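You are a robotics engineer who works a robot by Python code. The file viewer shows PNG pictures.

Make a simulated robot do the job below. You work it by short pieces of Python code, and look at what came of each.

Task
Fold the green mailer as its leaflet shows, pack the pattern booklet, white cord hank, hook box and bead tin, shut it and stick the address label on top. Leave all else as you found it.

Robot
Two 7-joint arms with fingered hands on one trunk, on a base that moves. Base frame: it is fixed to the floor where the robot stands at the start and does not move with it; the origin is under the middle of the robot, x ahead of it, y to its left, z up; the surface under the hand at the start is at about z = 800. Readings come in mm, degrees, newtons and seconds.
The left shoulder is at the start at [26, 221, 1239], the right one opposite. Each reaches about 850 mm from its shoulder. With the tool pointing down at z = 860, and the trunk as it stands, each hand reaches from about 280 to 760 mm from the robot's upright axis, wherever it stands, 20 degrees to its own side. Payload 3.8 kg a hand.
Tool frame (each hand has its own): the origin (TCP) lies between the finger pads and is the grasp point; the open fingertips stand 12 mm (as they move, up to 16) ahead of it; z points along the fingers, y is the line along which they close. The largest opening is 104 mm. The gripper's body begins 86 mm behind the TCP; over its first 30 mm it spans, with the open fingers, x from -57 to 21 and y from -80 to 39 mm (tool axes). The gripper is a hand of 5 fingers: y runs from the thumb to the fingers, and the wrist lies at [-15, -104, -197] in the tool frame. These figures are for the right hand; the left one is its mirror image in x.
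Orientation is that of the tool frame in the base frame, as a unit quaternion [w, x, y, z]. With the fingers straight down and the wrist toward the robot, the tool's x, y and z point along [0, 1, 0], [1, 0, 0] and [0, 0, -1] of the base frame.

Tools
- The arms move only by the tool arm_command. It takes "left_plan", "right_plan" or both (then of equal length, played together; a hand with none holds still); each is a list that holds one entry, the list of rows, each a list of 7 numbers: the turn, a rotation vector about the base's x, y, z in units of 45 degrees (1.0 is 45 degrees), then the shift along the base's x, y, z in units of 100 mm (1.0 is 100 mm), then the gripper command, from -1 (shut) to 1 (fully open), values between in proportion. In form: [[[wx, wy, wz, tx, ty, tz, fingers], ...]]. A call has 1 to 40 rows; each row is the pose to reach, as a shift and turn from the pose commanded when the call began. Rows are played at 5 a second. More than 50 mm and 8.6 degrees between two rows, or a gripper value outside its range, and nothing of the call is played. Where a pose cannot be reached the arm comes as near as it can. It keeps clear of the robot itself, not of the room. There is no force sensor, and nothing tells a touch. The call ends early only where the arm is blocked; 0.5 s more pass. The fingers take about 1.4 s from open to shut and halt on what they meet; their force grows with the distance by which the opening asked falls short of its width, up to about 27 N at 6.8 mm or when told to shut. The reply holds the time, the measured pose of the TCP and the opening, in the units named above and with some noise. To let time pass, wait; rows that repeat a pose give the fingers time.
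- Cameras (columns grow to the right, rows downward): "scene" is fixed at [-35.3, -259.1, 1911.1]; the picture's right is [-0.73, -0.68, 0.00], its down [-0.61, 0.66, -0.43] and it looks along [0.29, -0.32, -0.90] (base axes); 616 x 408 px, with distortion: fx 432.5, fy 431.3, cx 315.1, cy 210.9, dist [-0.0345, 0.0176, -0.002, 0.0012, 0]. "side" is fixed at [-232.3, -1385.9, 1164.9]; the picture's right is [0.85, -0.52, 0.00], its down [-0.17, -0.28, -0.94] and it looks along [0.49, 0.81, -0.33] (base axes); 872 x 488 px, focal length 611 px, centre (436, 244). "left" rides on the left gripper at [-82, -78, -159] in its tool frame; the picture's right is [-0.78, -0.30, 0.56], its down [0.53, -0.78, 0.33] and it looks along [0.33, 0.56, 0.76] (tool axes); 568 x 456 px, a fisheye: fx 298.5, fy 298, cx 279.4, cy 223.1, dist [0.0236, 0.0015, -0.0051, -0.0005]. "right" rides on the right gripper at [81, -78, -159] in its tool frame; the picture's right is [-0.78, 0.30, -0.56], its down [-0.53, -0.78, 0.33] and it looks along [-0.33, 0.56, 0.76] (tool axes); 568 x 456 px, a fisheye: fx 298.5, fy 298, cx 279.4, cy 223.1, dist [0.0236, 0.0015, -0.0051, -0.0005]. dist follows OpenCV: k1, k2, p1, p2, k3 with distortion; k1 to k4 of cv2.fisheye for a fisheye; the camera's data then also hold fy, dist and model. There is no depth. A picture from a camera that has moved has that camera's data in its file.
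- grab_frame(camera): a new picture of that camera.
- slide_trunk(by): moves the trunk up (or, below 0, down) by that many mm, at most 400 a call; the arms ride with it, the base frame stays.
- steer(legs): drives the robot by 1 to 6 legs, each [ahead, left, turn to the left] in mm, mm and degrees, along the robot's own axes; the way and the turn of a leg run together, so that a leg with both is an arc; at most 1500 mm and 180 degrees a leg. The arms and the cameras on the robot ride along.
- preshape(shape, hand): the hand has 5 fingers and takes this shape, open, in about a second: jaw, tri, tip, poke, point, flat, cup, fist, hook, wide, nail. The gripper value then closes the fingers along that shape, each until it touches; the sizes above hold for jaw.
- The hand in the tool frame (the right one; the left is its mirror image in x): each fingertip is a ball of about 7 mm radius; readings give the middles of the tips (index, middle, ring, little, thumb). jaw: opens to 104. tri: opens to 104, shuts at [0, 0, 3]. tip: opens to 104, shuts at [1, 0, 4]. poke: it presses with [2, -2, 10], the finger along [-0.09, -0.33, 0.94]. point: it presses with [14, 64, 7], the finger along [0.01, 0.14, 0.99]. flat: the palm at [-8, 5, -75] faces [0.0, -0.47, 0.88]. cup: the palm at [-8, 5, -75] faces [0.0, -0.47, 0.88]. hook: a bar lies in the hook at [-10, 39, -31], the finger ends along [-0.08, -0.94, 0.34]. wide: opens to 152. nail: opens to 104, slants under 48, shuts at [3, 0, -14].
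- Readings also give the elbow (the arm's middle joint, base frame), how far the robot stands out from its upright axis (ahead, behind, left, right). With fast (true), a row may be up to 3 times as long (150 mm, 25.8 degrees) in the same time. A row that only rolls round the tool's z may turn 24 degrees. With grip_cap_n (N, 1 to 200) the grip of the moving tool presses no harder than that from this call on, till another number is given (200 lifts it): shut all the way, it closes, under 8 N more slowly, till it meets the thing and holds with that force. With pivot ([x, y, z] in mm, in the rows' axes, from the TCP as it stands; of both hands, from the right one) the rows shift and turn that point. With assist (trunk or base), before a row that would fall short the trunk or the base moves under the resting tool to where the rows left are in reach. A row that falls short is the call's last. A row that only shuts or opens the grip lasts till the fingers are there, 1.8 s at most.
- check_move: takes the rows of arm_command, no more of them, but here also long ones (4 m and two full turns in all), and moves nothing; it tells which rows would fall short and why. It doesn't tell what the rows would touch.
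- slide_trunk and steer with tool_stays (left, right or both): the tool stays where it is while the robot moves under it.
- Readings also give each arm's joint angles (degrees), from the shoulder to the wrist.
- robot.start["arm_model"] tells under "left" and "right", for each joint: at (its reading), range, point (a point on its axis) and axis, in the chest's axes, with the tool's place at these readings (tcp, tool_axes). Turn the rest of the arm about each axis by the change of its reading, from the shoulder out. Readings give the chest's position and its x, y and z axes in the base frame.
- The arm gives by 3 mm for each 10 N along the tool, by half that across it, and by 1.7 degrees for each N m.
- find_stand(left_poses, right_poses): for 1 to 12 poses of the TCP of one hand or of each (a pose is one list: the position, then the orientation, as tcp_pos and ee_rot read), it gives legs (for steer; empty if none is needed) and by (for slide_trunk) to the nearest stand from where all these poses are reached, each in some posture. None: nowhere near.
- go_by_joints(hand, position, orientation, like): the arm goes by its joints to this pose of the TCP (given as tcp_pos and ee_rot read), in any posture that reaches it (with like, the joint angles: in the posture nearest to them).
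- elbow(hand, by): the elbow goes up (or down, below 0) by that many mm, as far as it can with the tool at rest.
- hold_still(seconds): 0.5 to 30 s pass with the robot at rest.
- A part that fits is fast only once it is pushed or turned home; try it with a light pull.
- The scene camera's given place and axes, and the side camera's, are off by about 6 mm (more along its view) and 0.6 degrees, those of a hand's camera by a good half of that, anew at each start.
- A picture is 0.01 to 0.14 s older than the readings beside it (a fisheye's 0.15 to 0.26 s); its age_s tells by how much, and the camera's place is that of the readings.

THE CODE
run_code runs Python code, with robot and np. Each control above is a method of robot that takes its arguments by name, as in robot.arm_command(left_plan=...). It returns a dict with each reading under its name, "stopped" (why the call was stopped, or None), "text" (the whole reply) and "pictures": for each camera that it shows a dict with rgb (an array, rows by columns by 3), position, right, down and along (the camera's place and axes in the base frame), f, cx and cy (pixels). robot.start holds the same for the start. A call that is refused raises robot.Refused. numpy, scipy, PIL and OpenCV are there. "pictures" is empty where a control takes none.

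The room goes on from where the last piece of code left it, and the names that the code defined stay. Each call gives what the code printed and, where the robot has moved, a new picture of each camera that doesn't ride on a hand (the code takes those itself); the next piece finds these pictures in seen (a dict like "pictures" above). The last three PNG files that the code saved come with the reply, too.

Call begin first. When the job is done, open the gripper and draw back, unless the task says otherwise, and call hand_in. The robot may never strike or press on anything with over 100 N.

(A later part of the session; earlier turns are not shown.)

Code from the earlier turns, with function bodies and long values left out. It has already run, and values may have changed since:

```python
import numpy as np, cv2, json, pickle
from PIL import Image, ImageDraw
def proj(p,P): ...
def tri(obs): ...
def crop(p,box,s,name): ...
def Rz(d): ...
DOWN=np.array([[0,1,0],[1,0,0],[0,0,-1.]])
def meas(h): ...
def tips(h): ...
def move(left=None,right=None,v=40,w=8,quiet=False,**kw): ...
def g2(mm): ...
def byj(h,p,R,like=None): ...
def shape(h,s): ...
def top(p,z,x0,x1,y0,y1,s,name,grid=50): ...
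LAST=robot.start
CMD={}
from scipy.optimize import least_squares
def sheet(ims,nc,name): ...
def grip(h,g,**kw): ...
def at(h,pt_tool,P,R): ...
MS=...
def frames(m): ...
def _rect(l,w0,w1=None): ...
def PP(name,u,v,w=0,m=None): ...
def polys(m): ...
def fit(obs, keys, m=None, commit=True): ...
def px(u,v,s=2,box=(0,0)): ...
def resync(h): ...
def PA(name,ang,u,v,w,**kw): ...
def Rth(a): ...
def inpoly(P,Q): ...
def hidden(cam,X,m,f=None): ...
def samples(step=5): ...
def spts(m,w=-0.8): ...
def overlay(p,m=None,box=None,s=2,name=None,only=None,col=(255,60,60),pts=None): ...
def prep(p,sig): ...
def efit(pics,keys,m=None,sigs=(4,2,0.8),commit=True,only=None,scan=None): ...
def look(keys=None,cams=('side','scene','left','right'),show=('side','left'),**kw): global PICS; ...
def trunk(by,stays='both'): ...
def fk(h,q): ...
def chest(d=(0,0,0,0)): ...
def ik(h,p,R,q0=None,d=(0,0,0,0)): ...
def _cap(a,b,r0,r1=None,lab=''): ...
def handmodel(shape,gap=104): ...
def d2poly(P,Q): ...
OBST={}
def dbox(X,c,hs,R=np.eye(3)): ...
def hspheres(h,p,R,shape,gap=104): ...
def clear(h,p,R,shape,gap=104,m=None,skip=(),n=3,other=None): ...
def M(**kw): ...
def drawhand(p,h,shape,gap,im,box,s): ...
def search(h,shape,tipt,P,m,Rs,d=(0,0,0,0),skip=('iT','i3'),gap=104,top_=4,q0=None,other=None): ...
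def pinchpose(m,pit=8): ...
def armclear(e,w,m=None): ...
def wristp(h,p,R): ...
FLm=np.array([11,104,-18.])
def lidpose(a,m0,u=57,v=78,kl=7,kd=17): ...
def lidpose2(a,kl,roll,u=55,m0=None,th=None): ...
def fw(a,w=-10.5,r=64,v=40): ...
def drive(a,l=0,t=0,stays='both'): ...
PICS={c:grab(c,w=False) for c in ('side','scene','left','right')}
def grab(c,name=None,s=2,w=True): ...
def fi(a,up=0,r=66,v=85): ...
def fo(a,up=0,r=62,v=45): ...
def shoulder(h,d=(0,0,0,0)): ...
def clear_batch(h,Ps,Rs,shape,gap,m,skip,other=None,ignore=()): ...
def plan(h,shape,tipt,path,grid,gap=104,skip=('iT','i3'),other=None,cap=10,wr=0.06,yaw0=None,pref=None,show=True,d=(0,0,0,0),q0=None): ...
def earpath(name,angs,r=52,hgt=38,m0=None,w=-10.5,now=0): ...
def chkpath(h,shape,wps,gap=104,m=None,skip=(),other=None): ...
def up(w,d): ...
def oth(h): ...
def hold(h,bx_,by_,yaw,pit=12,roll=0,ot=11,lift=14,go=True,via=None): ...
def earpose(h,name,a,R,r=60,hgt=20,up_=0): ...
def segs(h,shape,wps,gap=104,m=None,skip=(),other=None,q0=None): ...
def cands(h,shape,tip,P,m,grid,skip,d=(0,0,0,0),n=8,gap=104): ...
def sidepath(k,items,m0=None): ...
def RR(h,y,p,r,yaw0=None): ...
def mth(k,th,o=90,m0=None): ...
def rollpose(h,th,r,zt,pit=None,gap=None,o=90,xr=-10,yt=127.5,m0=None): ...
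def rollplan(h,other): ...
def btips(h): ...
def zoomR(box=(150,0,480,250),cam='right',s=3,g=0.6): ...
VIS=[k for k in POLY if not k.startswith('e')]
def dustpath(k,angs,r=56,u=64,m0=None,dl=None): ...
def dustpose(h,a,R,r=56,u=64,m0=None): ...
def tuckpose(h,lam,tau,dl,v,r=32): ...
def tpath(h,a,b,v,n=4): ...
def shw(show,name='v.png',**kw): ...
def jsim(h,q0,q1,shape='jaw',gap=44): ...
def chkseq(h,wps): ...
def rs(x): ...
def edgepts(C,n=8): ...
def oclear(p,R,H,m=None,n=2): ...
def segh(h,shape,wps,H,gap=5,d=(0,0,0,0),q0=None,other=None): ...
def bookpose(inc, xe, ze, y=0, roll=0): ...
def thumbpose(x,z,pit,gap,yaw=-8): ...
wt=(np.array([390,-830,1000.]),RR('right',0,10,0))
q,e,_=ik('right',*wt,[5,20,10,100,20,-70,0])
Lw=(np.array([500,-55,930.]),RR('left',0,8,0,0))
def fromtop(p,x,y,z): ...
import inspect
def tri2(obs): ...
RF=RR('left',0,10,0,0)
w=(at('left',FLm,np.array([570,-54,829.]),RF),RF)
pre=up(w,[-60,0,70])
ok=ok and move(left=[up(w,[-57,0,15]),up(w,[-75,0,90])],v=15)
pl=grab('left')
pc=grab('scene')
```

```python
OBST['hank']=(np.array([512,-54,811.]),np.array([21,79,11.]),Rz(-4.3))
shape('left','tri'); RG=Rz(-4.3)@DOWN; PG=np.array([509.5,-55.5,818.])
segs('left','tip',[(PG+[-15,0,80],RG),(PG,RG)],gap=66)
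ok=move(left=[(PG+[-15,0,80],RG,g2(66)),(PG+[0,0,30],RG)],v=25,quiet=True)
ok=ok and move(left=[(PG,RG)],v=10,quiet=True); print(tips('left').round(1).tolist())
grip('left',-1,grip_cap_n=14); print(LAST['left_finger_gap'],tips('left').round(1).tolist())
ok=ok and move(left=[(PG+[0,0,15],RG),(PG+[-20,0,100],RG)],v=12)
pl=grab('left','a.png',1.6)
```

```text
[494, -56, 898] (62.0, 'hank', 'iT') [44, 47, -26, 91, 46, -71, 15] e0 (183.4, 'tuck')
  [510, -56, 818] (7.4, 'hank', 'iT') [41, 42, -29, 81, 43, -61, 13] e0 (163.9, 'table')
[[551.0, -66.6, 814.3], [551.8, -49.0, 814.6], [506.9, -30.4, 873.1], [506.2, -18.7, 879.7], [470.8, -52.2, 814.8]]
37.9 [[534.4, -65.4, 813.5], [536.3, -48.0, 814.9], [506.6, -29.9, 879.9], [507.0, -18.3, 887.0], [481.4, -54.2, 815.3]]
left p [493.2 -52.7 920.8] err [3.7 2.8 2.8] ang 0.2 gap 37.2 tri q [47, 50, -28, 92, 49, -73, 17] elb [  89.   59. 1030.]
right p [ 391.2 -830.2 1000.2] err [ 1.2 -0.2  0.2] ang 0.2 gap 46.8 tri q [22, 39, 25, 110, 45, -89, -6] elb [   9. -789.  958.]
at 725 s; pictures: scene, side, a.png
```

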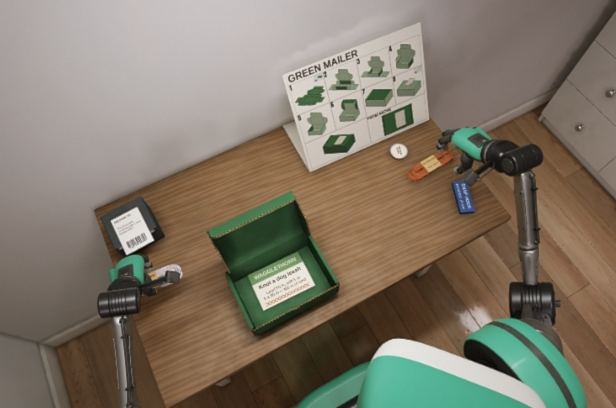

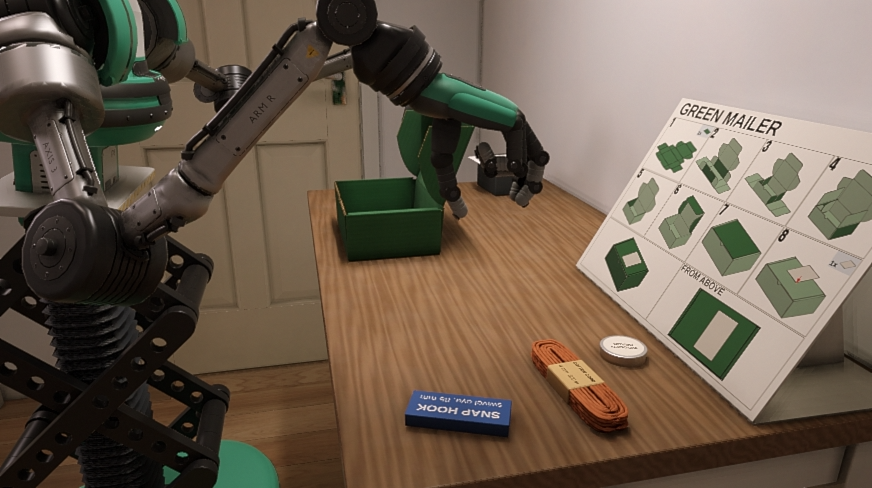

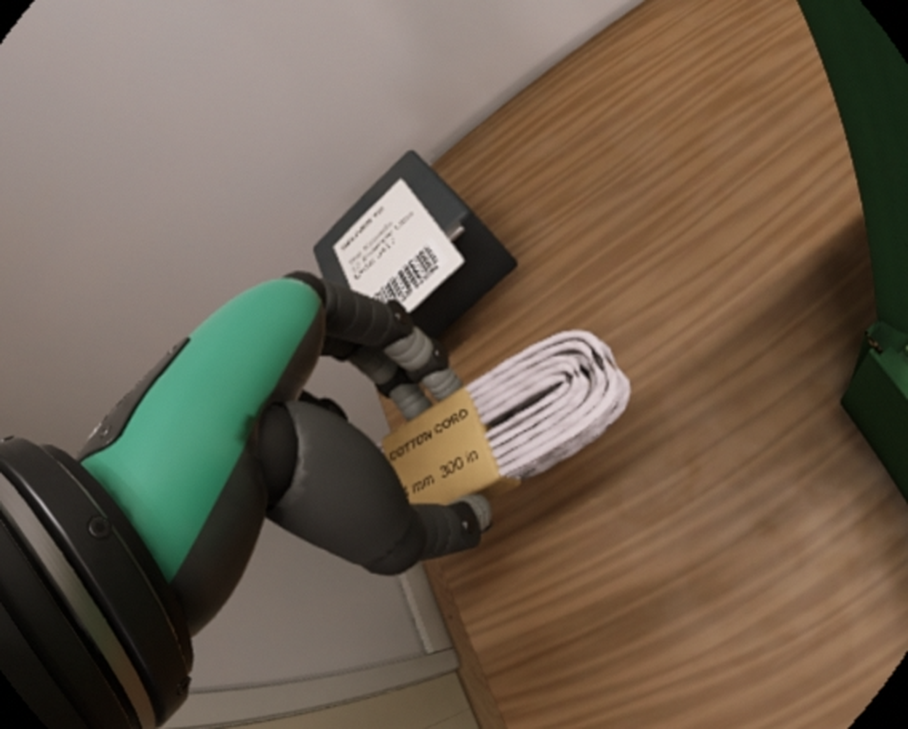

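```python
OBST.pop('hank')
def boxpts(hx,hy,z0,z1): 
    C=np.array([[-hx,-hy],[hx,-hy],[hx,hy],[-hx,hy]],float); return np.concatenate([edgepts(np.c_[C,[z]*4],8) for z in (z0,z1)])
HH=(boxpts(79,21,-2,20.5),0.)
RBx=Rz(MS['yaw'])@DOWN; PT=PP('base',10,0,0); 
wps=[(np.array([345,-90,935.]),RBx),(np.array([345,PT[1],935.]),RBx),(np.array([PT[0],PT[1],905.]),RBx),(np.array([PT[0],PT[1],842.]),RBx)]
trunk(80)
segh('left','tip',wps,HH,gap=48); t=chkseq('left',wps); print(t[:100])
if t.startswith('every'):
    ok=move(left=wps,v=22,w=5)
    look(['x','y','yaw'],show=('scene','left'),only=VIS)
```

```text
None [-321.0, 135.0] []
left p [493.6 -53.1 918.8] err [4.1 2.4 0.8] ang 0.2 gap 37.1 tri q [41, 45, -33, 82, 45, -62, 14] elb [  69.   40. 1091.]
right p [ 391.2 -829.5  999.6] err [ 1.2  0.5 -0.4] ang 0.1 gap 46.8 tri q [13, 33, 23, 104, 40, -78, -11] elb [ -26. -764. 1013.]
  [345, -90, 935] (95.5, 'tuck', 'cam') (56.7, 'oL') [14, 66, -23, 122, 40, -65, 43] e0 [-32, 110, 1126]
  [345, -334, 935] (4.2, 'dL', 'i2') (32.3, 'iL') [36, 25, -51, 115, 12, -93, 55] e0 [79, -53, 1025]
  [366, -334, 905] (36.0, 'lid', 'i2') (30.4, 'sL') [35, 24, -52, 109, 11, -87, 54] e0 [79, -57, 1023]
  [366, -334, 842] (15.7, 'Bk', 'i1') (18.2, 'base') [32, 24, -55, 102, 7, -78, 56] e0 [63, -58, 1011]
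every row is in reach
left fingertips at the last pose, as now bent (base frame): [[269.0, -446.0, 8
left p [ 368.5 -331.3  842. ] err [2.4 3.1 0. ] ang 0.3 gap 37.1 tri q [31, 24, -54, 101, 7, -77, 55] elb [  61.  -56. 1014.]
right p [ 390.1 -828.7  999.6] err [ 0.1  1.3 -0.4] ang 0.2 gap 46.8 tri q [12, 33, 23, 104, 40, -77, -11] elb [ -25. -761. 1018.]
fit {'x': 357.8, 'y': -340.5, 'yaw': -1.2} score 387.4
at 733 s; pictures: scene, side, v.png
```

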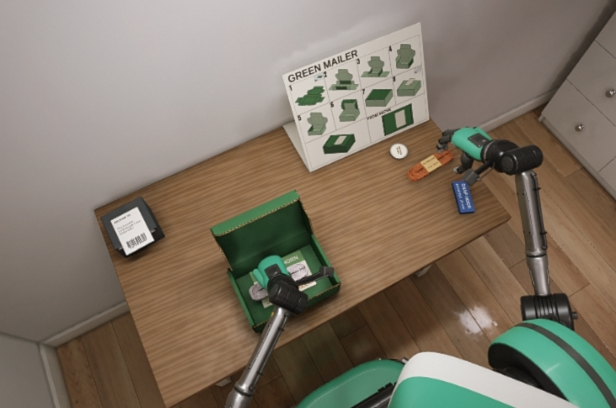

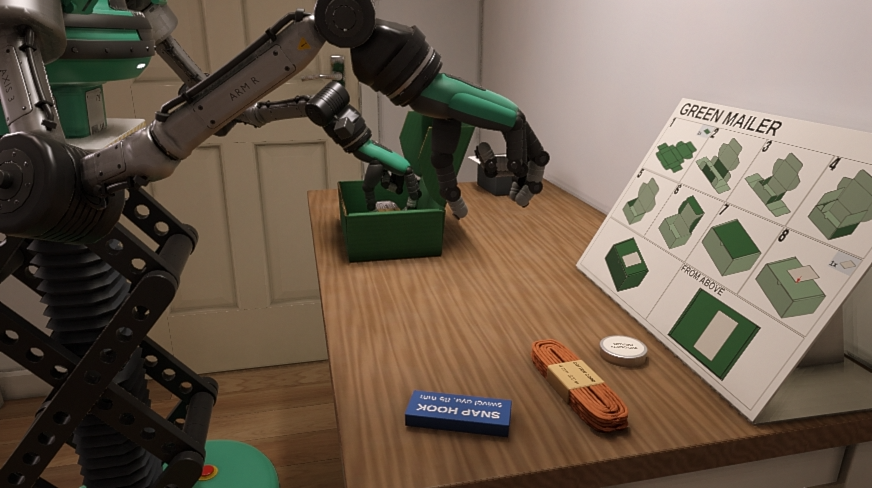

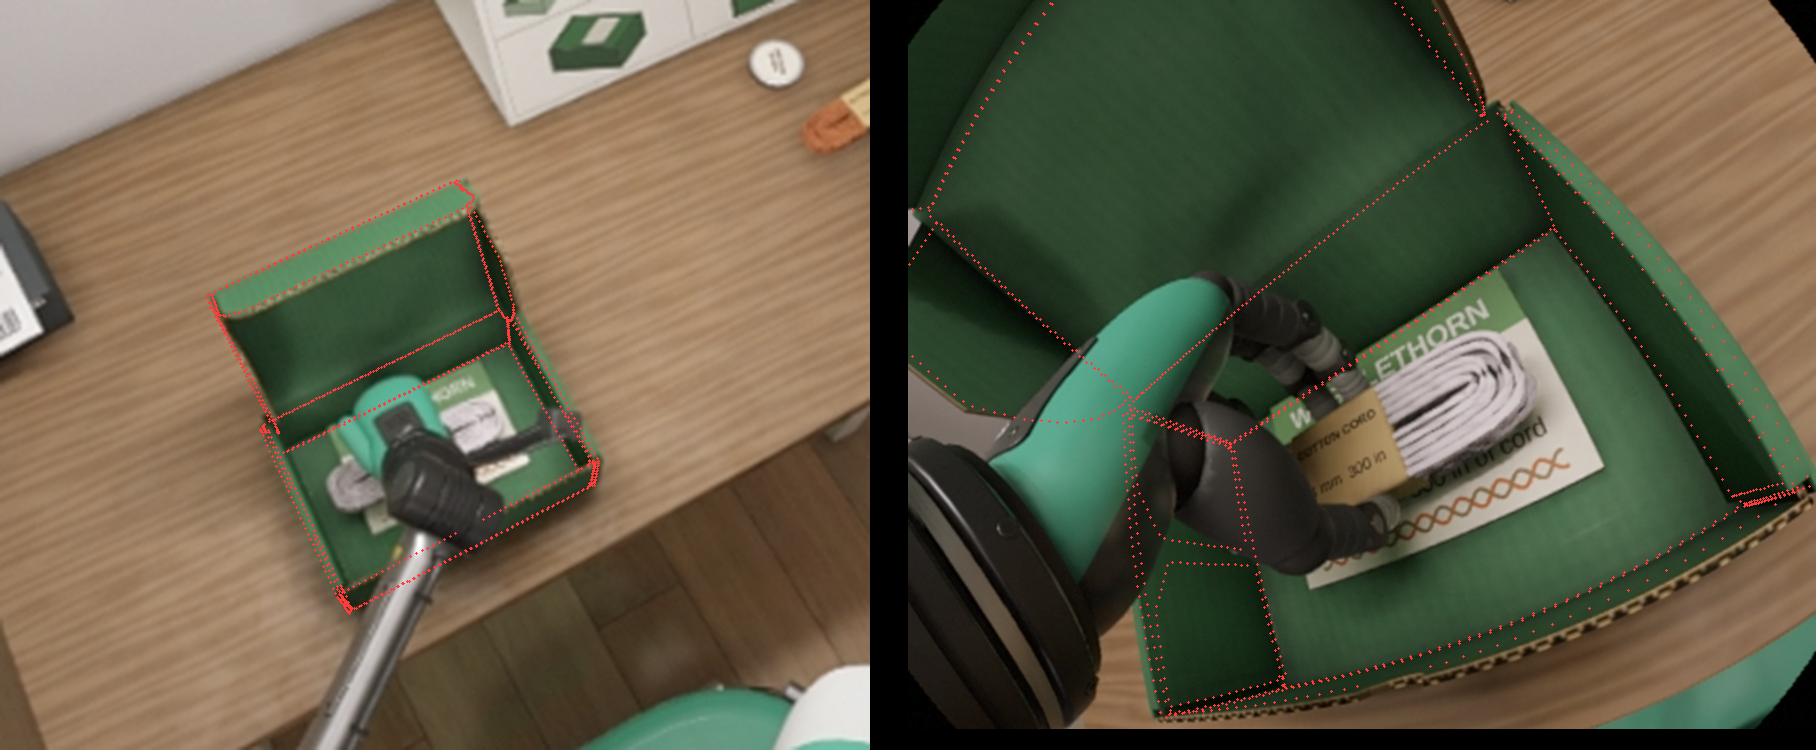

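```python
efit(list(PICS.values()),['x','y','yaw','lid','dL','dR','tuck'],only=VIS)
RBx=Rz(MS['yaw'])@DOWN; PT=PP('base',10,0,0)-[2.4,3,0]
ok=move(left=[(np.array([PT[0],PT[1],838.]),RBx),(np.array([PT[0],PT[1],828.]),RBx)],v=5)
grip('left',g2(52)); 
ok=move(left=[(np.array([PT[0],PT[1],865.]),RBx)],v=10,quiet=True)
look(['x','y','yaw','lid','dL','dR'],show=('scene','left'),only=VIS)
top(PICS['left'],830,270,450,-460,-220,3,'a.png',)
```

```text
fit {'x': 358.0, 'y': -341.3, 'yaw': -1.4, 'lid': -19.9, 'dL': 95.1, 'dR': 97.5, 'tuck': 63.4} score 402.3
left p [ 367.5 -340.8  830.7] err [1.9 3.7 2.7] ang 0.2 gap 37.1 tri q [31, 22, -55, 99, 6, -75, 55] elb [  60.  -67. 1007.]
right p [ 389.9 -828.7  999.6] err [-0.1  1.3 -0.4] ang 0.2 gap 46.8 tri q [12, 33, 23, 104, 40, -77, -11] elb [ -25. -761. 1018.]
fit {'x': 359.9, 'y': -341.4, 'yaw': -1.5, 'lid': -19.2, 'dL': 95.2, 'dR': 94.3} score 456.4
at 738 s; pictures: scene, side, v.png, a.png
```

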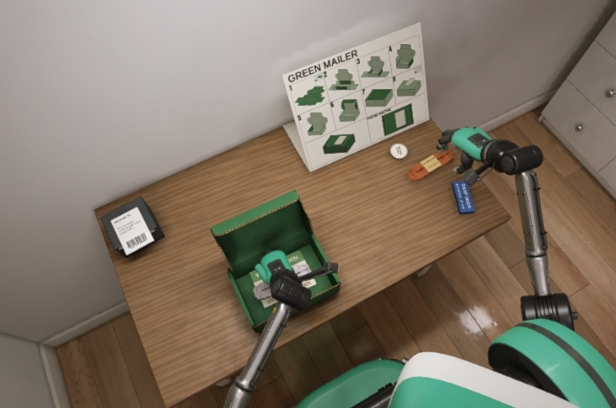

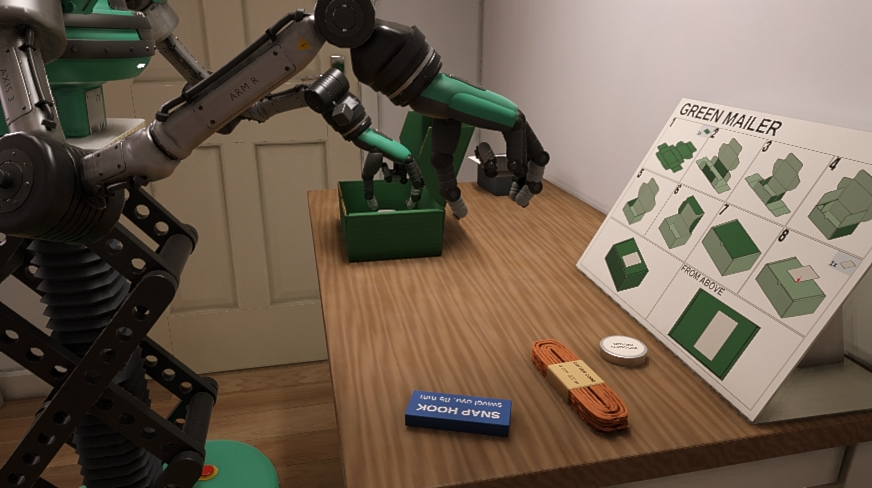

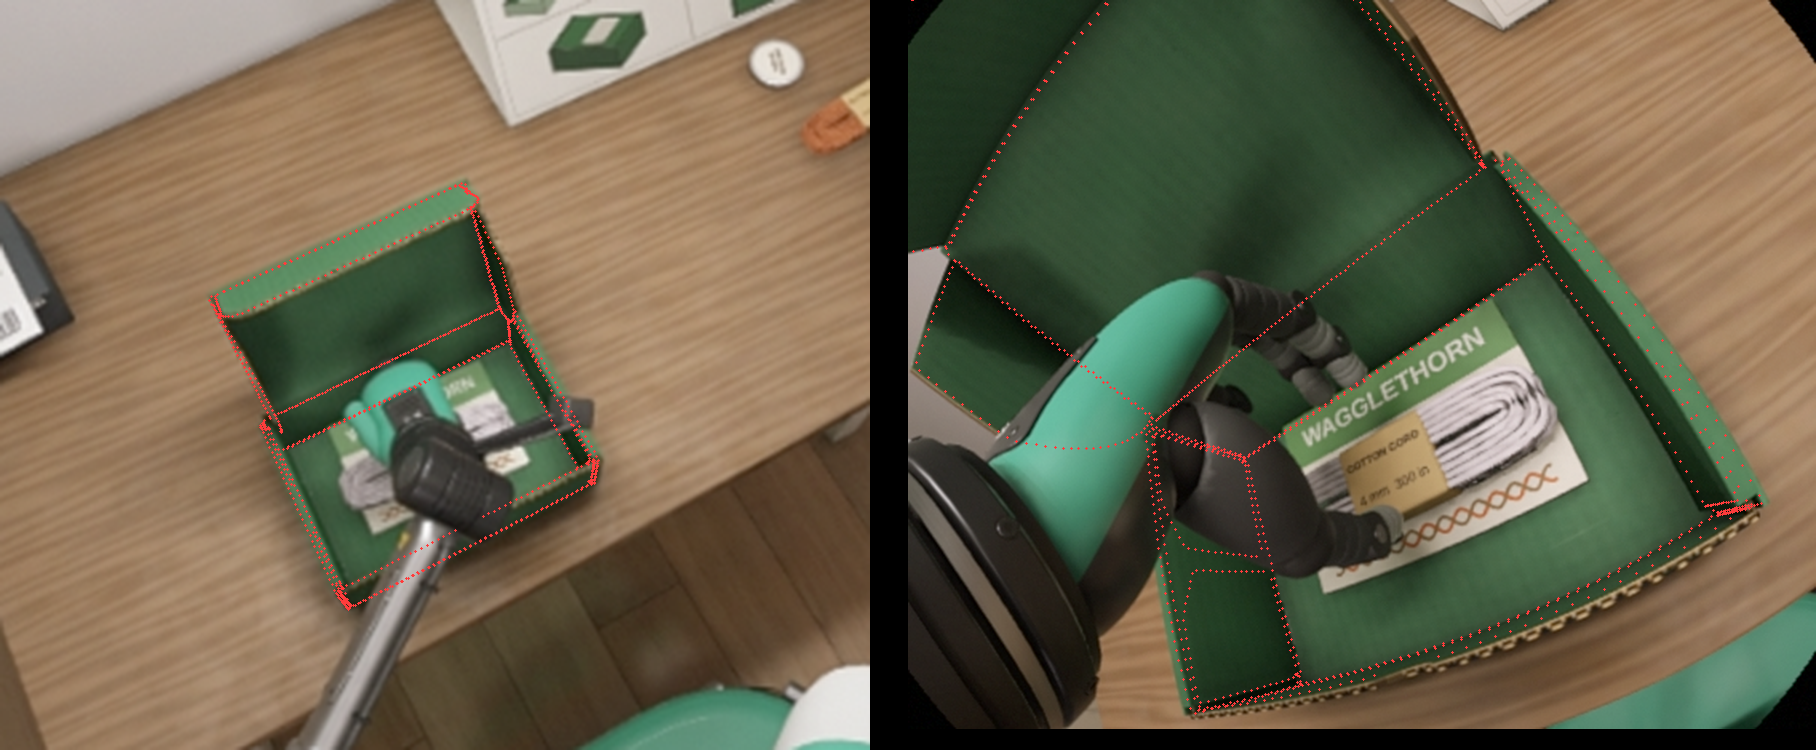

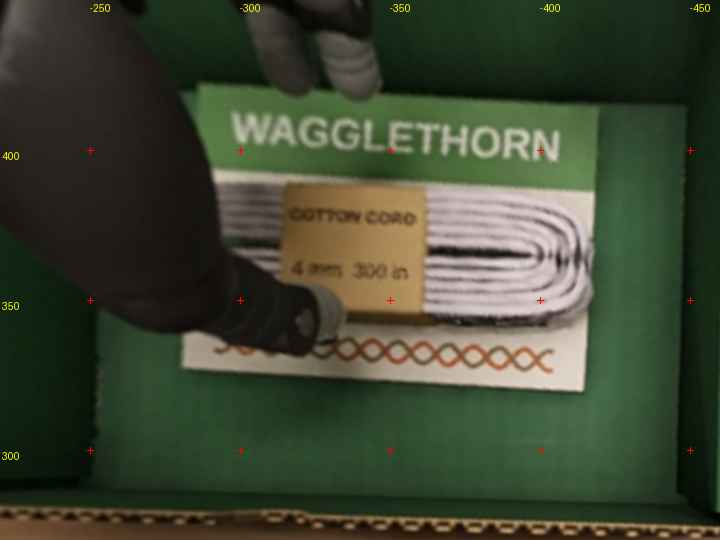

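```python
def thumbL(x,z,pit,gap):
    R=RR('left',0,pit,0); o=gap/104; T_=np.array([0,-8-51*o,3+4*4*o*(1-o)]); return PP('base',x,0,z)-R@T_-[2,3,1],R,g2(gap)
TPs=[(-24,38,20,45),(-24,15,24,45),(0,15,34,38),(22,15,40,32)]
for a in TPs:
    w=thumbL(*a); print(a,clear('left',w[0]+[2,3,1],w[1],'tip',a[3],n=3),ik('left',*w[:2])[0].round(), ((w[0]+[2,3,1]+w[1]@[0,7+52*a[3]/104,8]-frames(MS)['base'][1])).round())
print(chkseq('left',[thumbL(*a) for a in TPs])[:80])
```

```text
(-24, 38, 20, 45) [(23.1, 'F', 't1'), (34.6, 'base', 'tT'), (37.9, 'table', 'tT')] [ 29.  30. -65. 109. -17. -70.  72.] [32. -1. 57.]
(-24, 15, 24, 45) [(11.5, 'base', 'tT'), (11.6, 'F', 't1'), (14.8, 'table', 'tT')] [ 23.  28. -63. 106. -27. -65.  75.] [31. -1. 38.]
(0, 15, 34, 38) [(10.9, 'base', 'tT'), (14.2, 'table', 'tT'), (15.3, 'F', 't1')] [ 27.  29. -71. 101. -40. -64.  88.] [44. -1. 43.]
(22, 15, 40, 32) [(2.4, 'F', 'flange'), (10.3, 'base', 'tT'), (13.6, 'table', 'tT')] [ 27.  27. -71.  96. -48. -61.  95.] [59. -2. 44.]
every row is in reach
left fingertips at the last pose, as now bent (base frame)
at 738 s; pictures: scene, side
```

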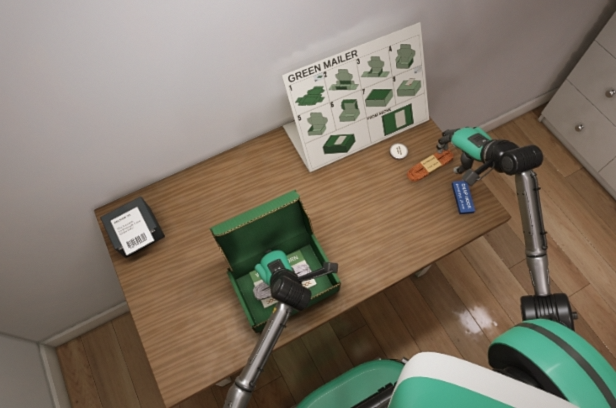

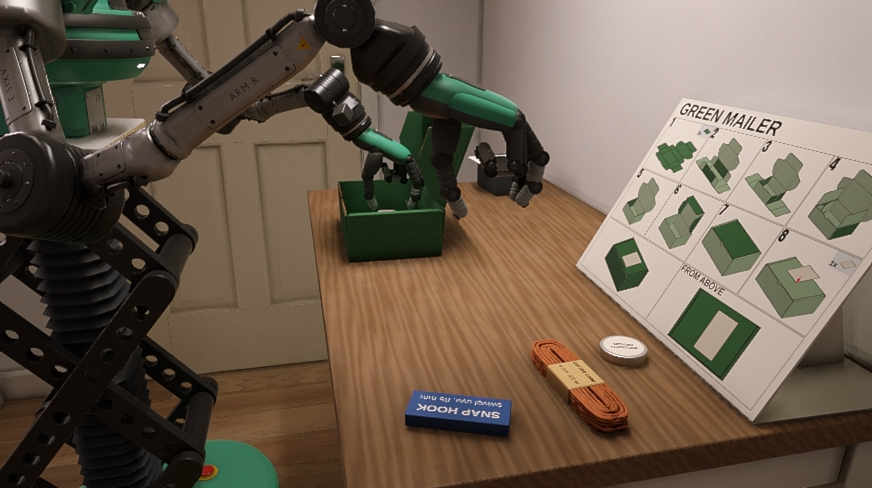

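```python
TPs=[(-26,40,20,45),(-26,16,24,45),(0,16,30,36),(22,16,34,30)]
ok=move(left=[thumbL(*a) for a in TPs[:2]],v=8,w=4,quiet=True)
ok=ok and move(left=[thumbL(*a) for a in TPs[2:]],v=6,w=3,quiet=True)
ok=ok and move(left=[thumbL(5,30,28,30),thumbL(-20,90,15,30)],v=12,w=4,quiet=True)
look(['x','y','yaw','lid'],show=('scene','left'),only=VIS)
Lp=[(np.array([300,-320,935.]),RR('left',10,5,0)),(np.array([300,-170,945.]),RR('left',15,5,0)),(np.array([400,-70,960.]),RR('left',5,15,0))]
segs('left','tip',Lp,gap=30); print(chkseq('left',Lp)[:80])
```

```text
fit {'x': 357.6, 'y': -342.8, 'yaw': -1.6, 'lid': -20.3} score 442.9
  [300, -320, 935] (33.1, 'F', 'tT') [28, 36, -51, 128, 12, -84, 51] e0 (222.6, 'oL')
  [300, -170, 945] (42.4, 'F', 'tT') [8, 66, -23, 134, 36, -59, 38] e0 (256.2, 'oL')
  [400, -70, 960] (71.7, 'oL', 'iT') [9, 67, -18, 117, 37, -46, 36] e0 (257.6, 'dL')
every row is in reach
left fingertips at the last pose, as now bent (base frame)
at 744 s; pictures: scene, side, v.png
```

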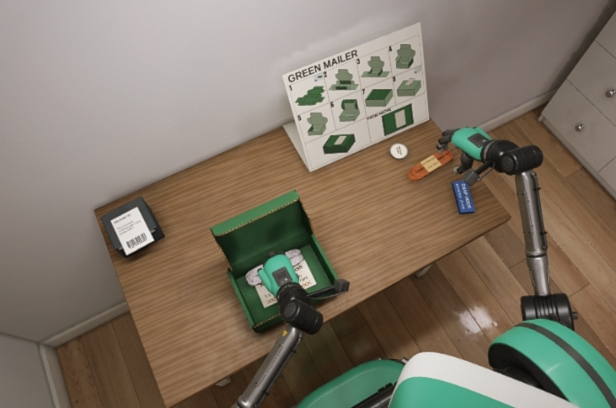

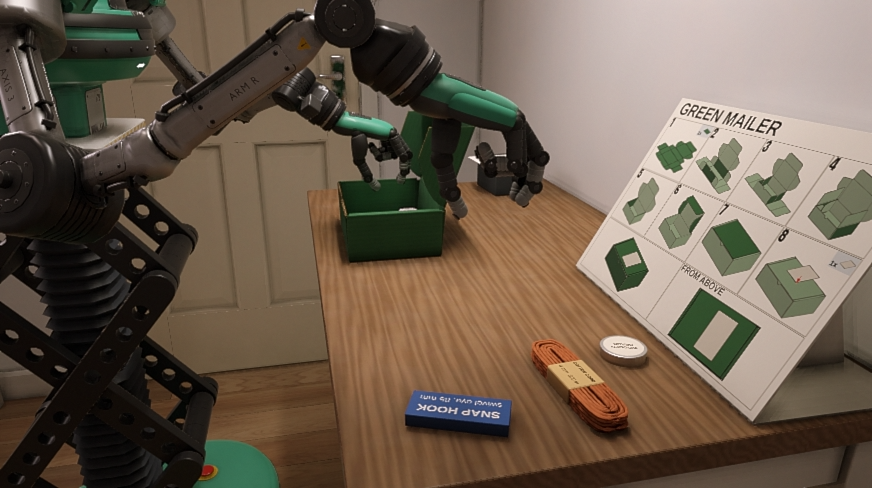

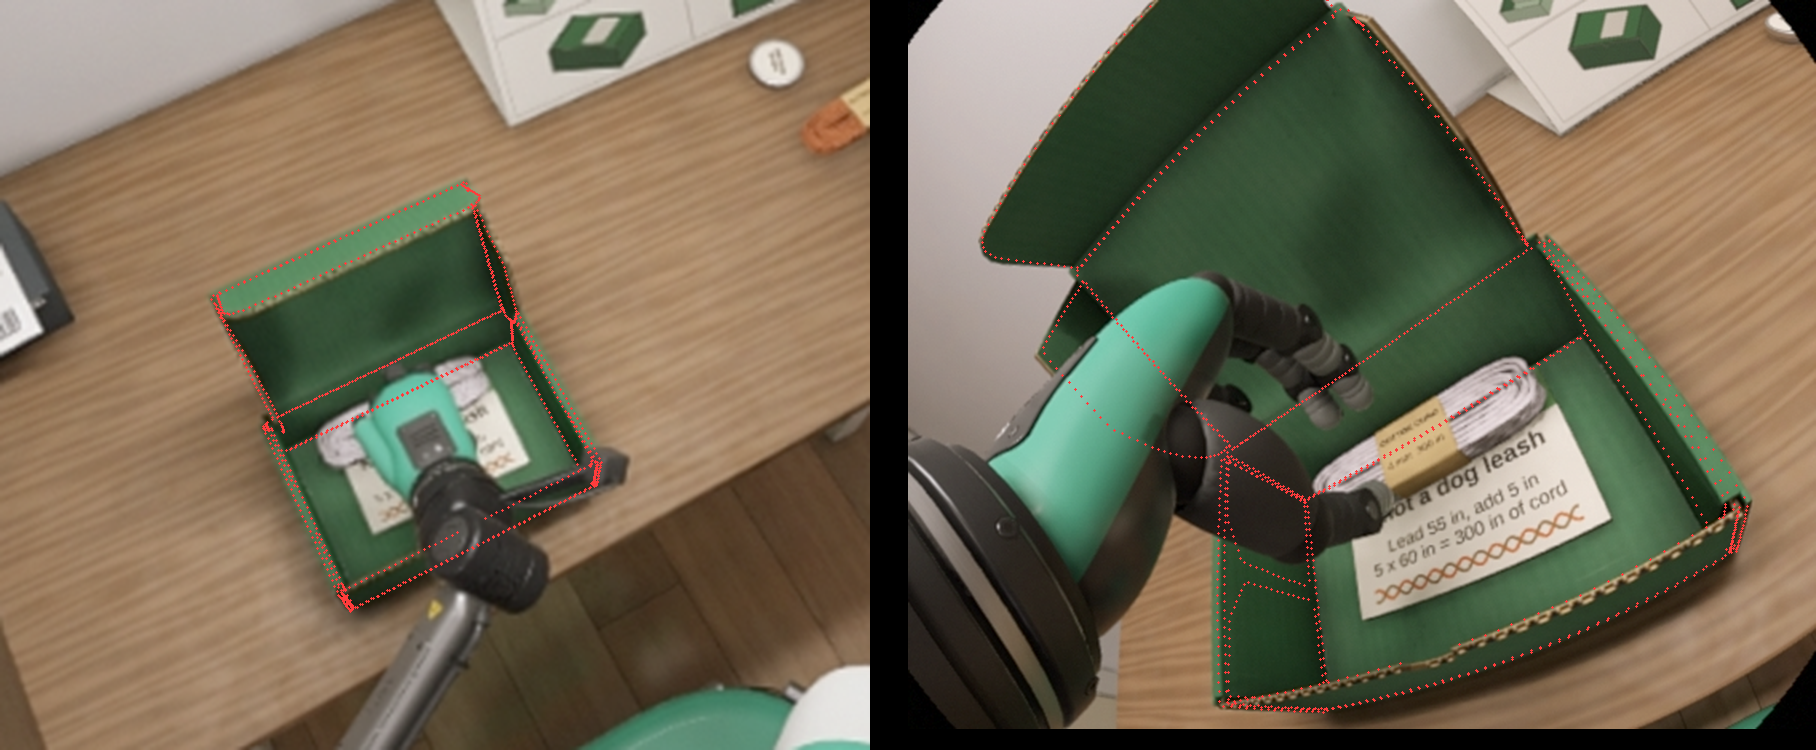

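```python
RG=Rz(65)@DOWN
Rw=[(np.array([343,-905,905.]),RG)]
segs('right','tip',Rw,gap=66); print(chkseq('right',Rw)[:60])
ok=move(left=Lp,v=25,w=6,quiet=True)
ok=ok and move(right=[(*Rw[0],g2(66))],v=25,w=6)
pr=grab('right'); pc=grab('scene'); ps=grab('side')
ims=[]
for p_,n in ((pr,'a.png'),(pc,'b.png'),(ps,'c.png')): top(p_,818,260,440,-990,-830,4,n,grid=20); ims.append(Image.open(n).copy())
sheet(ims,3,'a.png')
import os; os.remove('b.png'); os.remove('c.png')
```

```text
[343, -905, 905] (78.4, 'hookbox', 'iT') [38, 47, 4, 46, 71, -98, -94] e0 (259.6, 'hookbox')
every row is in reach
right fingertips at the last pose, as 
left p [402.7 -66.8 961.4] err [2.7 3.2 1.4] ang 0.2 gap 29.9 tri q [16, 72, -27, 116, 38, -42, 41] elb [ -37.  123. 1157.]
right p [ 341.9 -905.3  905.1] err [-1.1 -0.3  0.1] ang 0.3 gap 68.0 tri q [37, 47, 5, 48, 71, -98, -94] elb [  44. -812. 1104.]
at 751 s; pictures: scene, side, a.png
```

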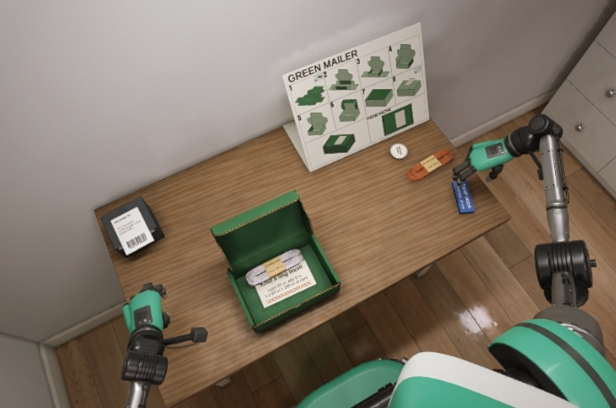

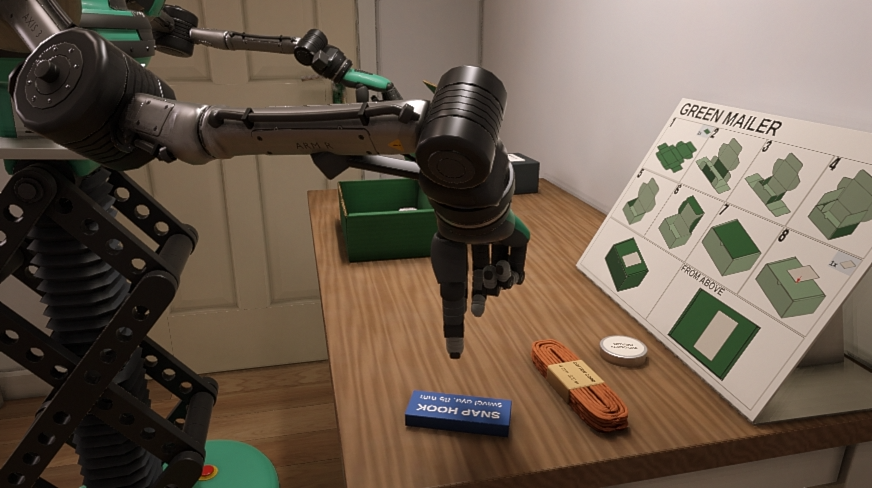

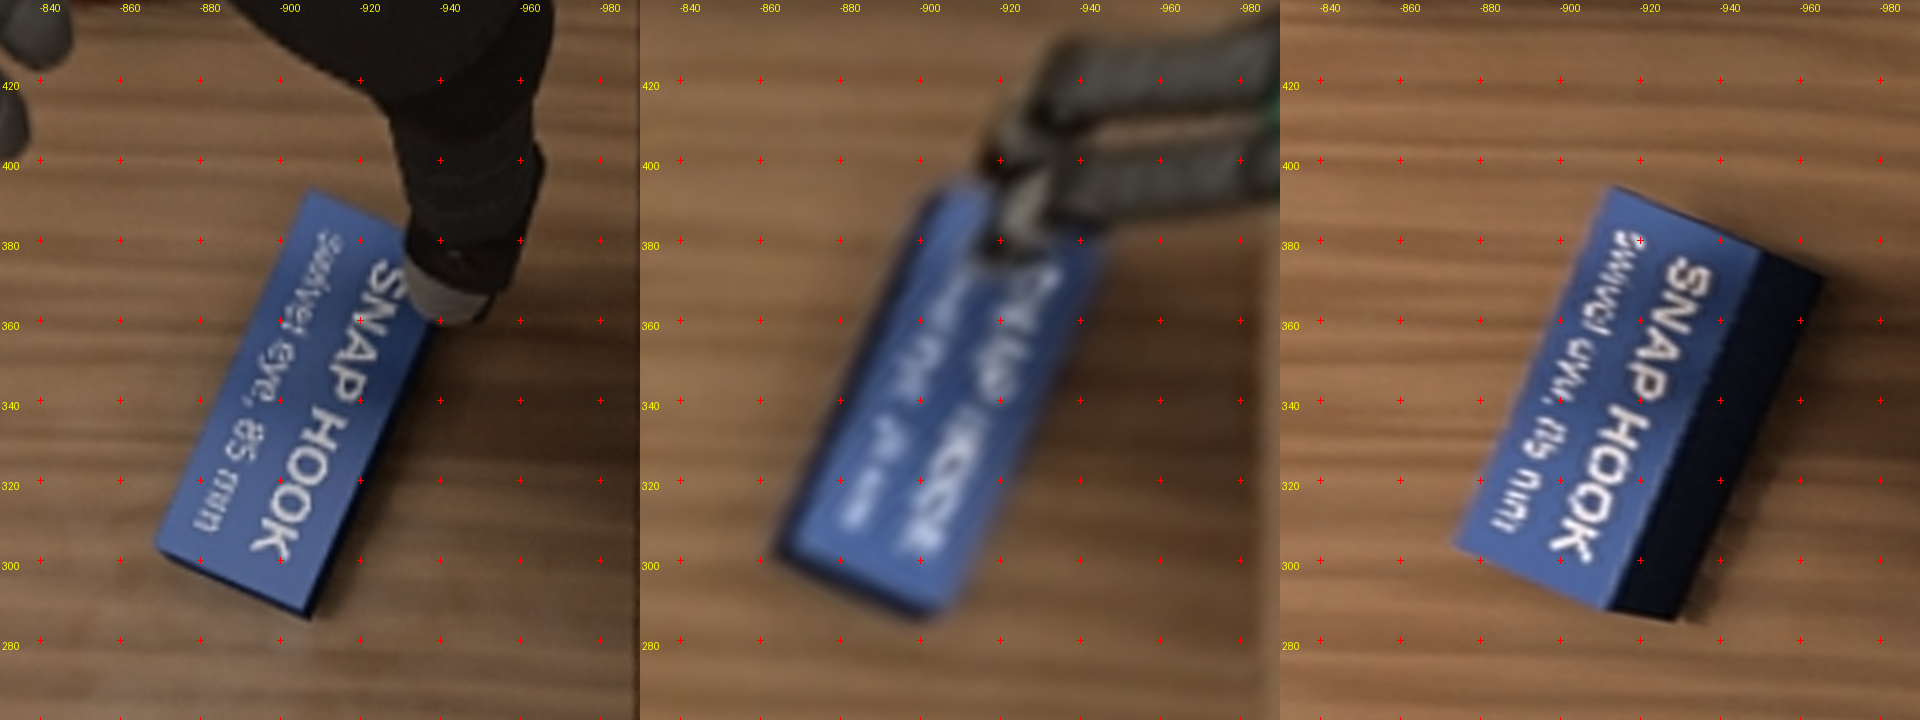

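```python
RG=Rz(66.7)@DOWN; PG=np.array([341.5,-906.3,817.])
print(ik('right',PG,RG)[:2])
ok=move(right=[(PG+[0,0,25],RG,g2(62))],v=20,quiet=True); e=meas('right')[0]-CMD['right'][0]; print(e.round(1))
PG2=PG-[e[0]+1,e[1],e[2]]
ok=ok and move(right=[(PG2,RG)],v=8,quiet=True); print(meas('right')[0].round(1),tips('right').round(1)[[0,1,4]].tolist())
grip('right',-1,grip_cap_n=14); zg=meas('right')[0][2]; print(LAST['right_finger_gap'],zg,tips('right').round(1)[[0,1,4]].tolist())
ok=ok and move(right=[(PG2+[0,0,15],RG),(PG2+[0,10,110],RG)],v=14)
pr=grab('right','a.png',1.6)
OBST.pop('hookbox'); HH=(boxpts(48,20.5,zg-816,zg-800),0.)
RBx=Rz(MS['yaw'])@DOWN; PT=PP('base',-13,-27,0)
wps=[(np.array([330,-700,945.]),Rz(35)@DOWN),(np.array([310,-540,945.]),Rz(15)@DOWN),(np.array([312,PT[1],940.]),RBx),(np.array([PT[0],PT[1],895.]),RBx),(np.array([PT[0],PT[1],838.]),RBx)]
segh('right','tip',wps,HH,gap=48); print(chkseq('right',wps)[:80])
```

```text
(array([  54.1289752 ,   41.98957935,   -3.47582005,   12.49093855,
         63.71528227,  -87.58575481, -115.39815925]), 0.12529949254518785)
[-1.4 -0.8 -0.6]
[ 341.6 -903.8  818.3] [[348.3, -864.8, 814.1], [365.0, -872.1, 813.8], [326.8, -939.0, 815.2]]
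34.8 818.8 [[343.0, -879.3, 814.9], [359.0, -886.5, 814.7], [330.7, -930.1, 815.0]]
left p [402.3 -66.8 961.6] err [2.3 3.2 1.6] ang 0.2 gap 29.9 tri q [16, 72, -27, 116, 38, -42, 41] elb [ -37.  123. 1157.]
right p [ 340.  -897.3  927.9] err [-1.9 -1.9  0.3] ang 0.2 gap 34.1 tri q [36, 48, 6, 52, 72, -101, -91] elb [  41. -813. 1104.]
  [330, -700, 945] (99,) (99,) [7, 30, 15, 111, 53, -89, -32] e0 [-43, -746, 1001]
  [310, -540, 945] (79.5, 'dR', 'i1') (52.3, 'oR') [5, 15, -8, 129, 16, -90, 4] e0 [-52, -666, 966]
  [312, -369, 940] (34.5, 'dR', 'i2') (40.0, 'iR') [13, -5, -37, 116, -20, -96, 31] e0 [-16, -554, 967]
  [344, -369, 895] (24.9, 'F', 'tT') (32.3, 'F') [14, -4, -34, 106, -18, -87, 33] e0 [-10, -558, 968]
  [344, -369, 838] (19.7, 'F', 't1') (15.9, 'base') [11, -2, -35, 100, -19, -78, 36] e0 [-24, -566, 963]
every row is in reach
right fingertips at the last pose, as now bent (base frame
at 759 s; pictures: scene, side, a.png
```

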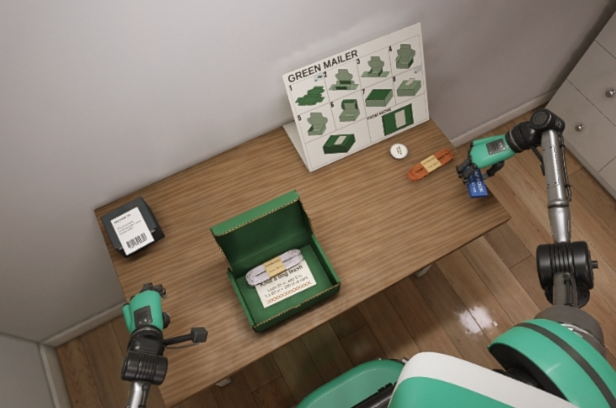

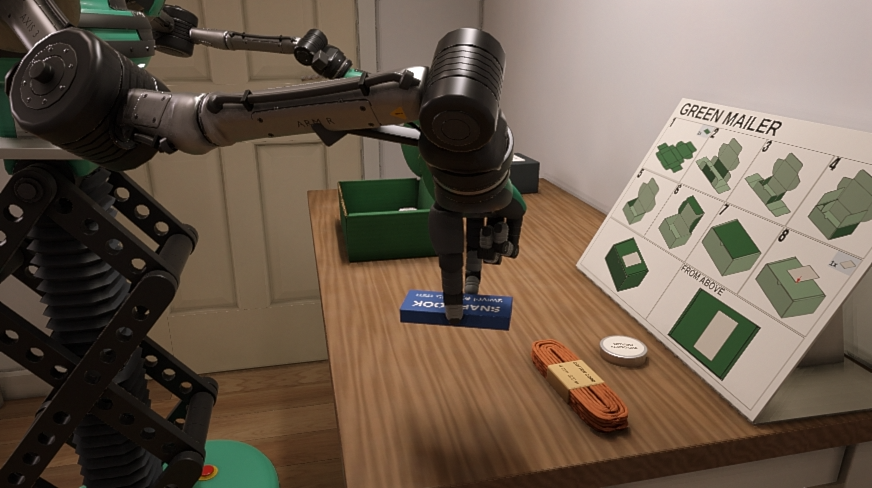

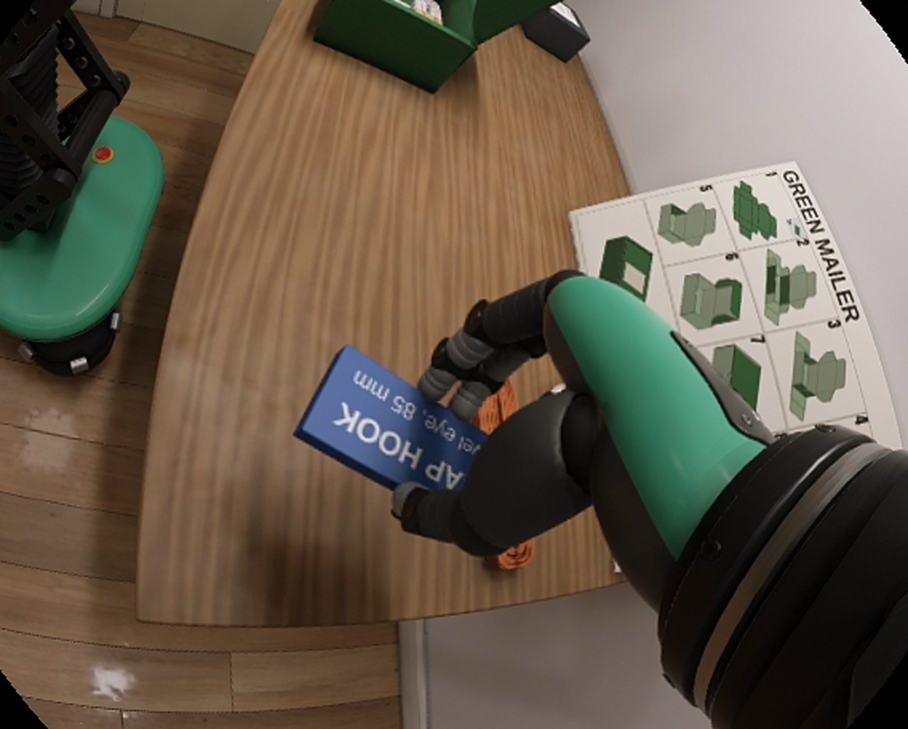

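```python
R2=Rz(40)@DOWN; P2=np.array([340,-780,818.8])
ok=move(right=[(np.array([340,-860,870.]),Rz(58)@DOWN),(P2+[0,0,22],R2)],v=14,w=4,quiet=True); e=meas('right')[0]-CMD['right'][0]; print(e.round(1),LAST['right_finger_gap'])
ok=ok and move(right=[(P2-[0,0,e[2]],R2)],v=5,quiet=True); print(meas('right')[0].round(1))
grip('right',g2(54))
ok=ok and move(right=[up(CMD['right'],[0,0,812.8-meas('right')[0][2]])],v=4,quiet=True)
grip('right',-1,grip_cap_n=14); zg=meas('right')[0][2]; print(LAST['right_finger_gap'],zg,tips('right').round(1)[[0,1,4]].tolist())
ok=ok and move(right=[up(CMD['right'],[0,0,15]),up(CMD['right'],[0,20,110])],v=14,quiet=True); print(LAST['right_finger_gap'])
ok=ok and move(right=wps,v=20,w=5)
look(['x','y','yaw'],show=('scene','right'),only=VIS); top(PICS['right'],812,270,450,-460,-220,3,'a.png')
```

```text
[-0.9 -0.5 -0.7] 0.0
[ 340.2 -781.6  820.5]
21.5 811.5 [[347.9, -762.8, 807.7], [358.6, -776.8, 807.4], [324.0, -793.7, 808.4]]
0.0
left p [402.4 -66.7 961.6] err [2.4 3.3 1.6] ang 0.2 gap 29.9 tri q [16, 72, -27, 116, 38, -42, 41] elb [ -34.  119. 1155.]
right p [ 343.4 -371.7  838. ] err [-0.5 -2.3  0. ] ang 0.1 gap 0.0 tri q [25, 13, -52, 100, -4, -81, 55] elb [  35. -641.  988.]
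fit {'x': 361.5, 'y': -340.2, 'yaw': -2.3} score 545.0
at 776 s; pictures: scene, side, v.png, a.png
```

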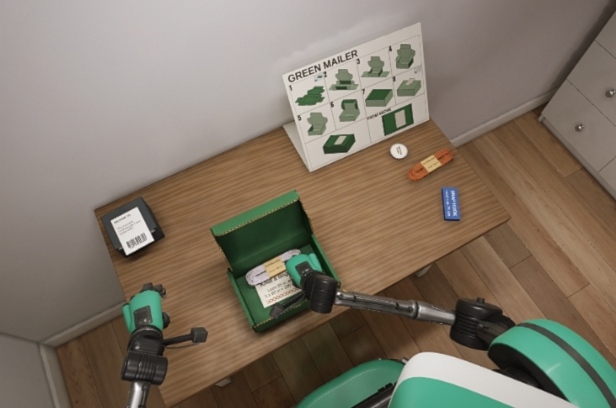

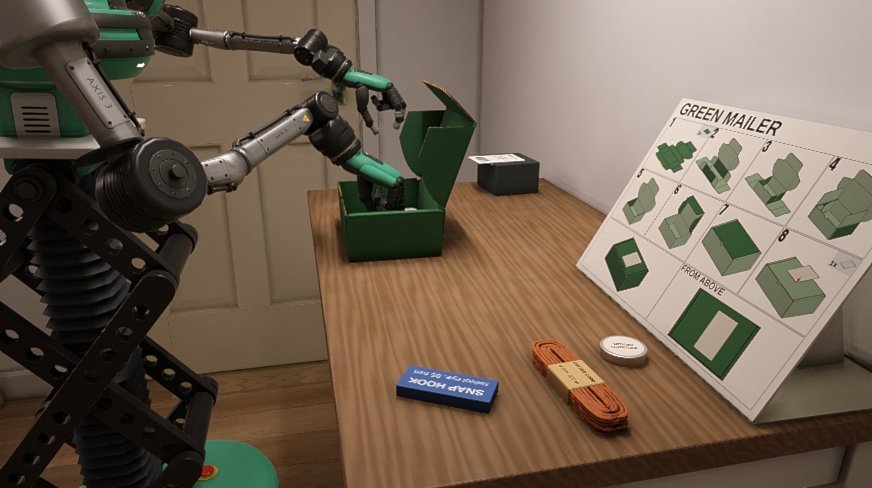

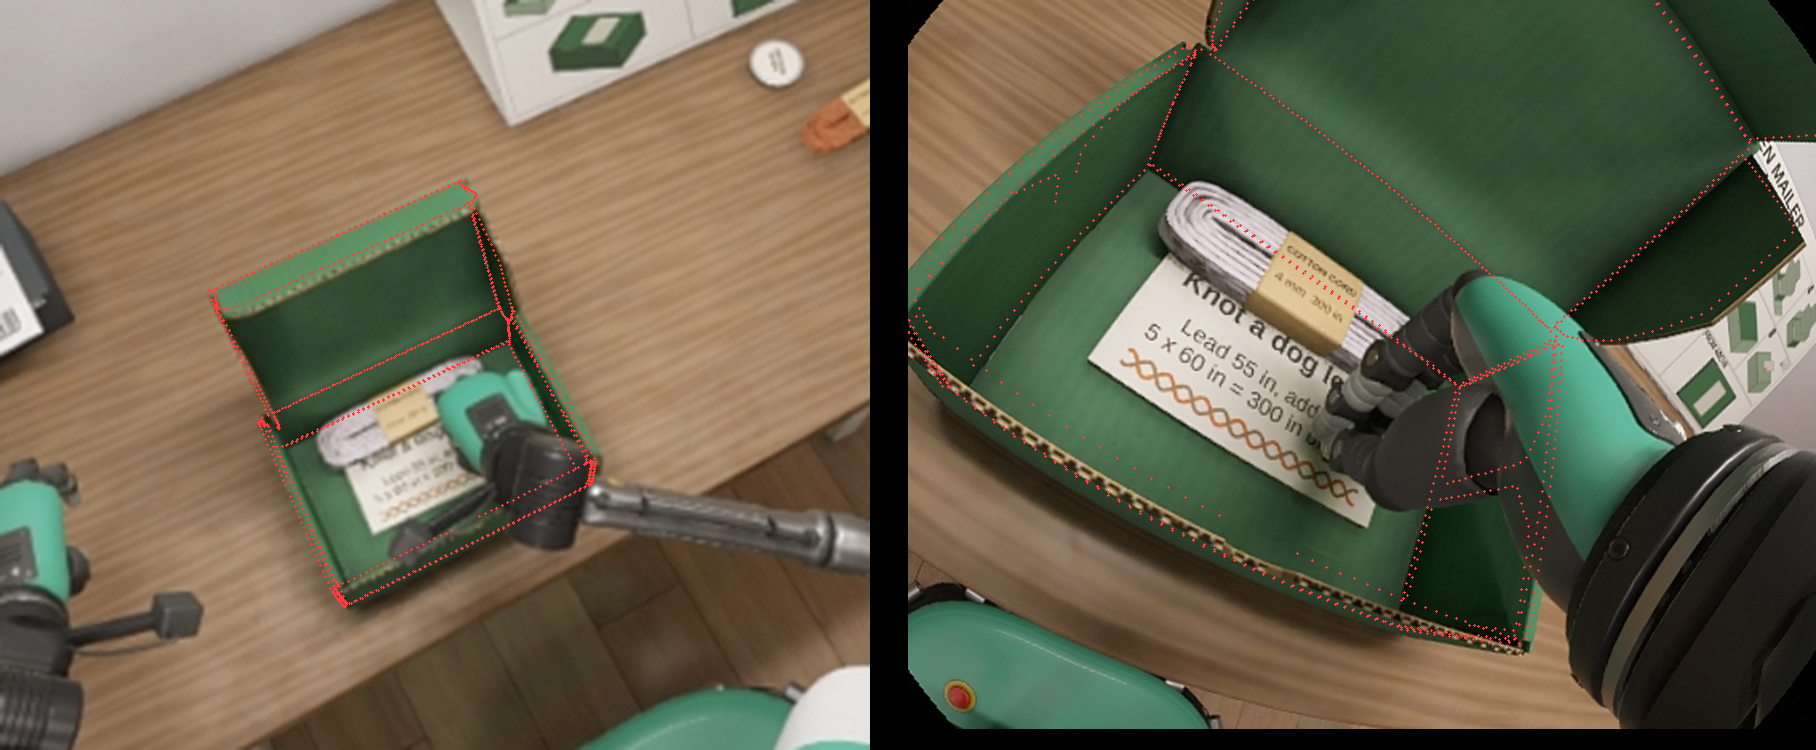

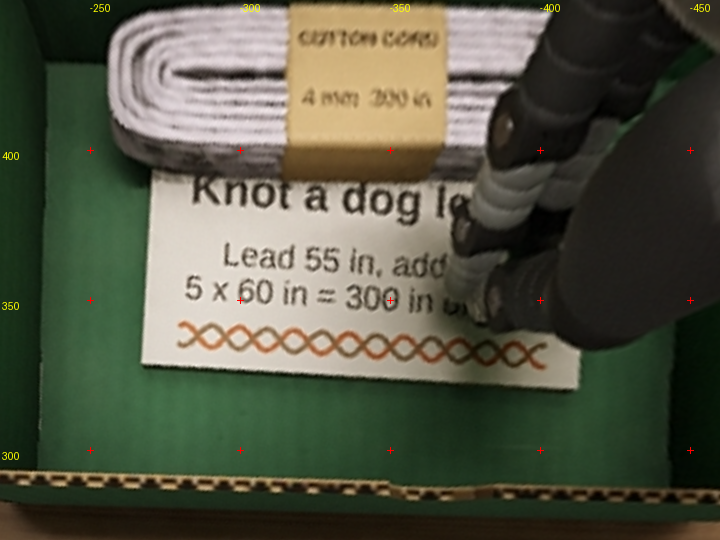

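```python
back=[wps[3],wps[2],wps[1],(np.array([335,-720,930.]),Rz(45)@DOWN),(np.array([335,-845,895.]),Rz(55)@DOWN,g2(64))]
ok=move(right=back,v=25,w=6)
pr=grab('right'); pc=grab('scene'); ps=grab('side')
ims=[]
for p_ in (pr,ps): top(p_,816,250,430,-930,-770,4,'a.png',grid=20); ims.append(Image.open('a.png').copy())
sheet(ims,2,'a.png')
```

```text
left p [402.5 -67.  961.5] err [2.5 3.  1.5] ang 0.2 gap 29.9 tri q [16, 72, -27, 116, 38, -42, 41] elb [ -38.  123. 1156.]
right p [ 334.6 -846.1  894.2] err [-0.4 -1.1 -0.8] ang 0.4 gap 53.1 tri q [16, 60, -6, 73, 95, -76, -72] elb [ -27. -851. 1112.]
at 783 s; pictures: scene, side, a.png
```

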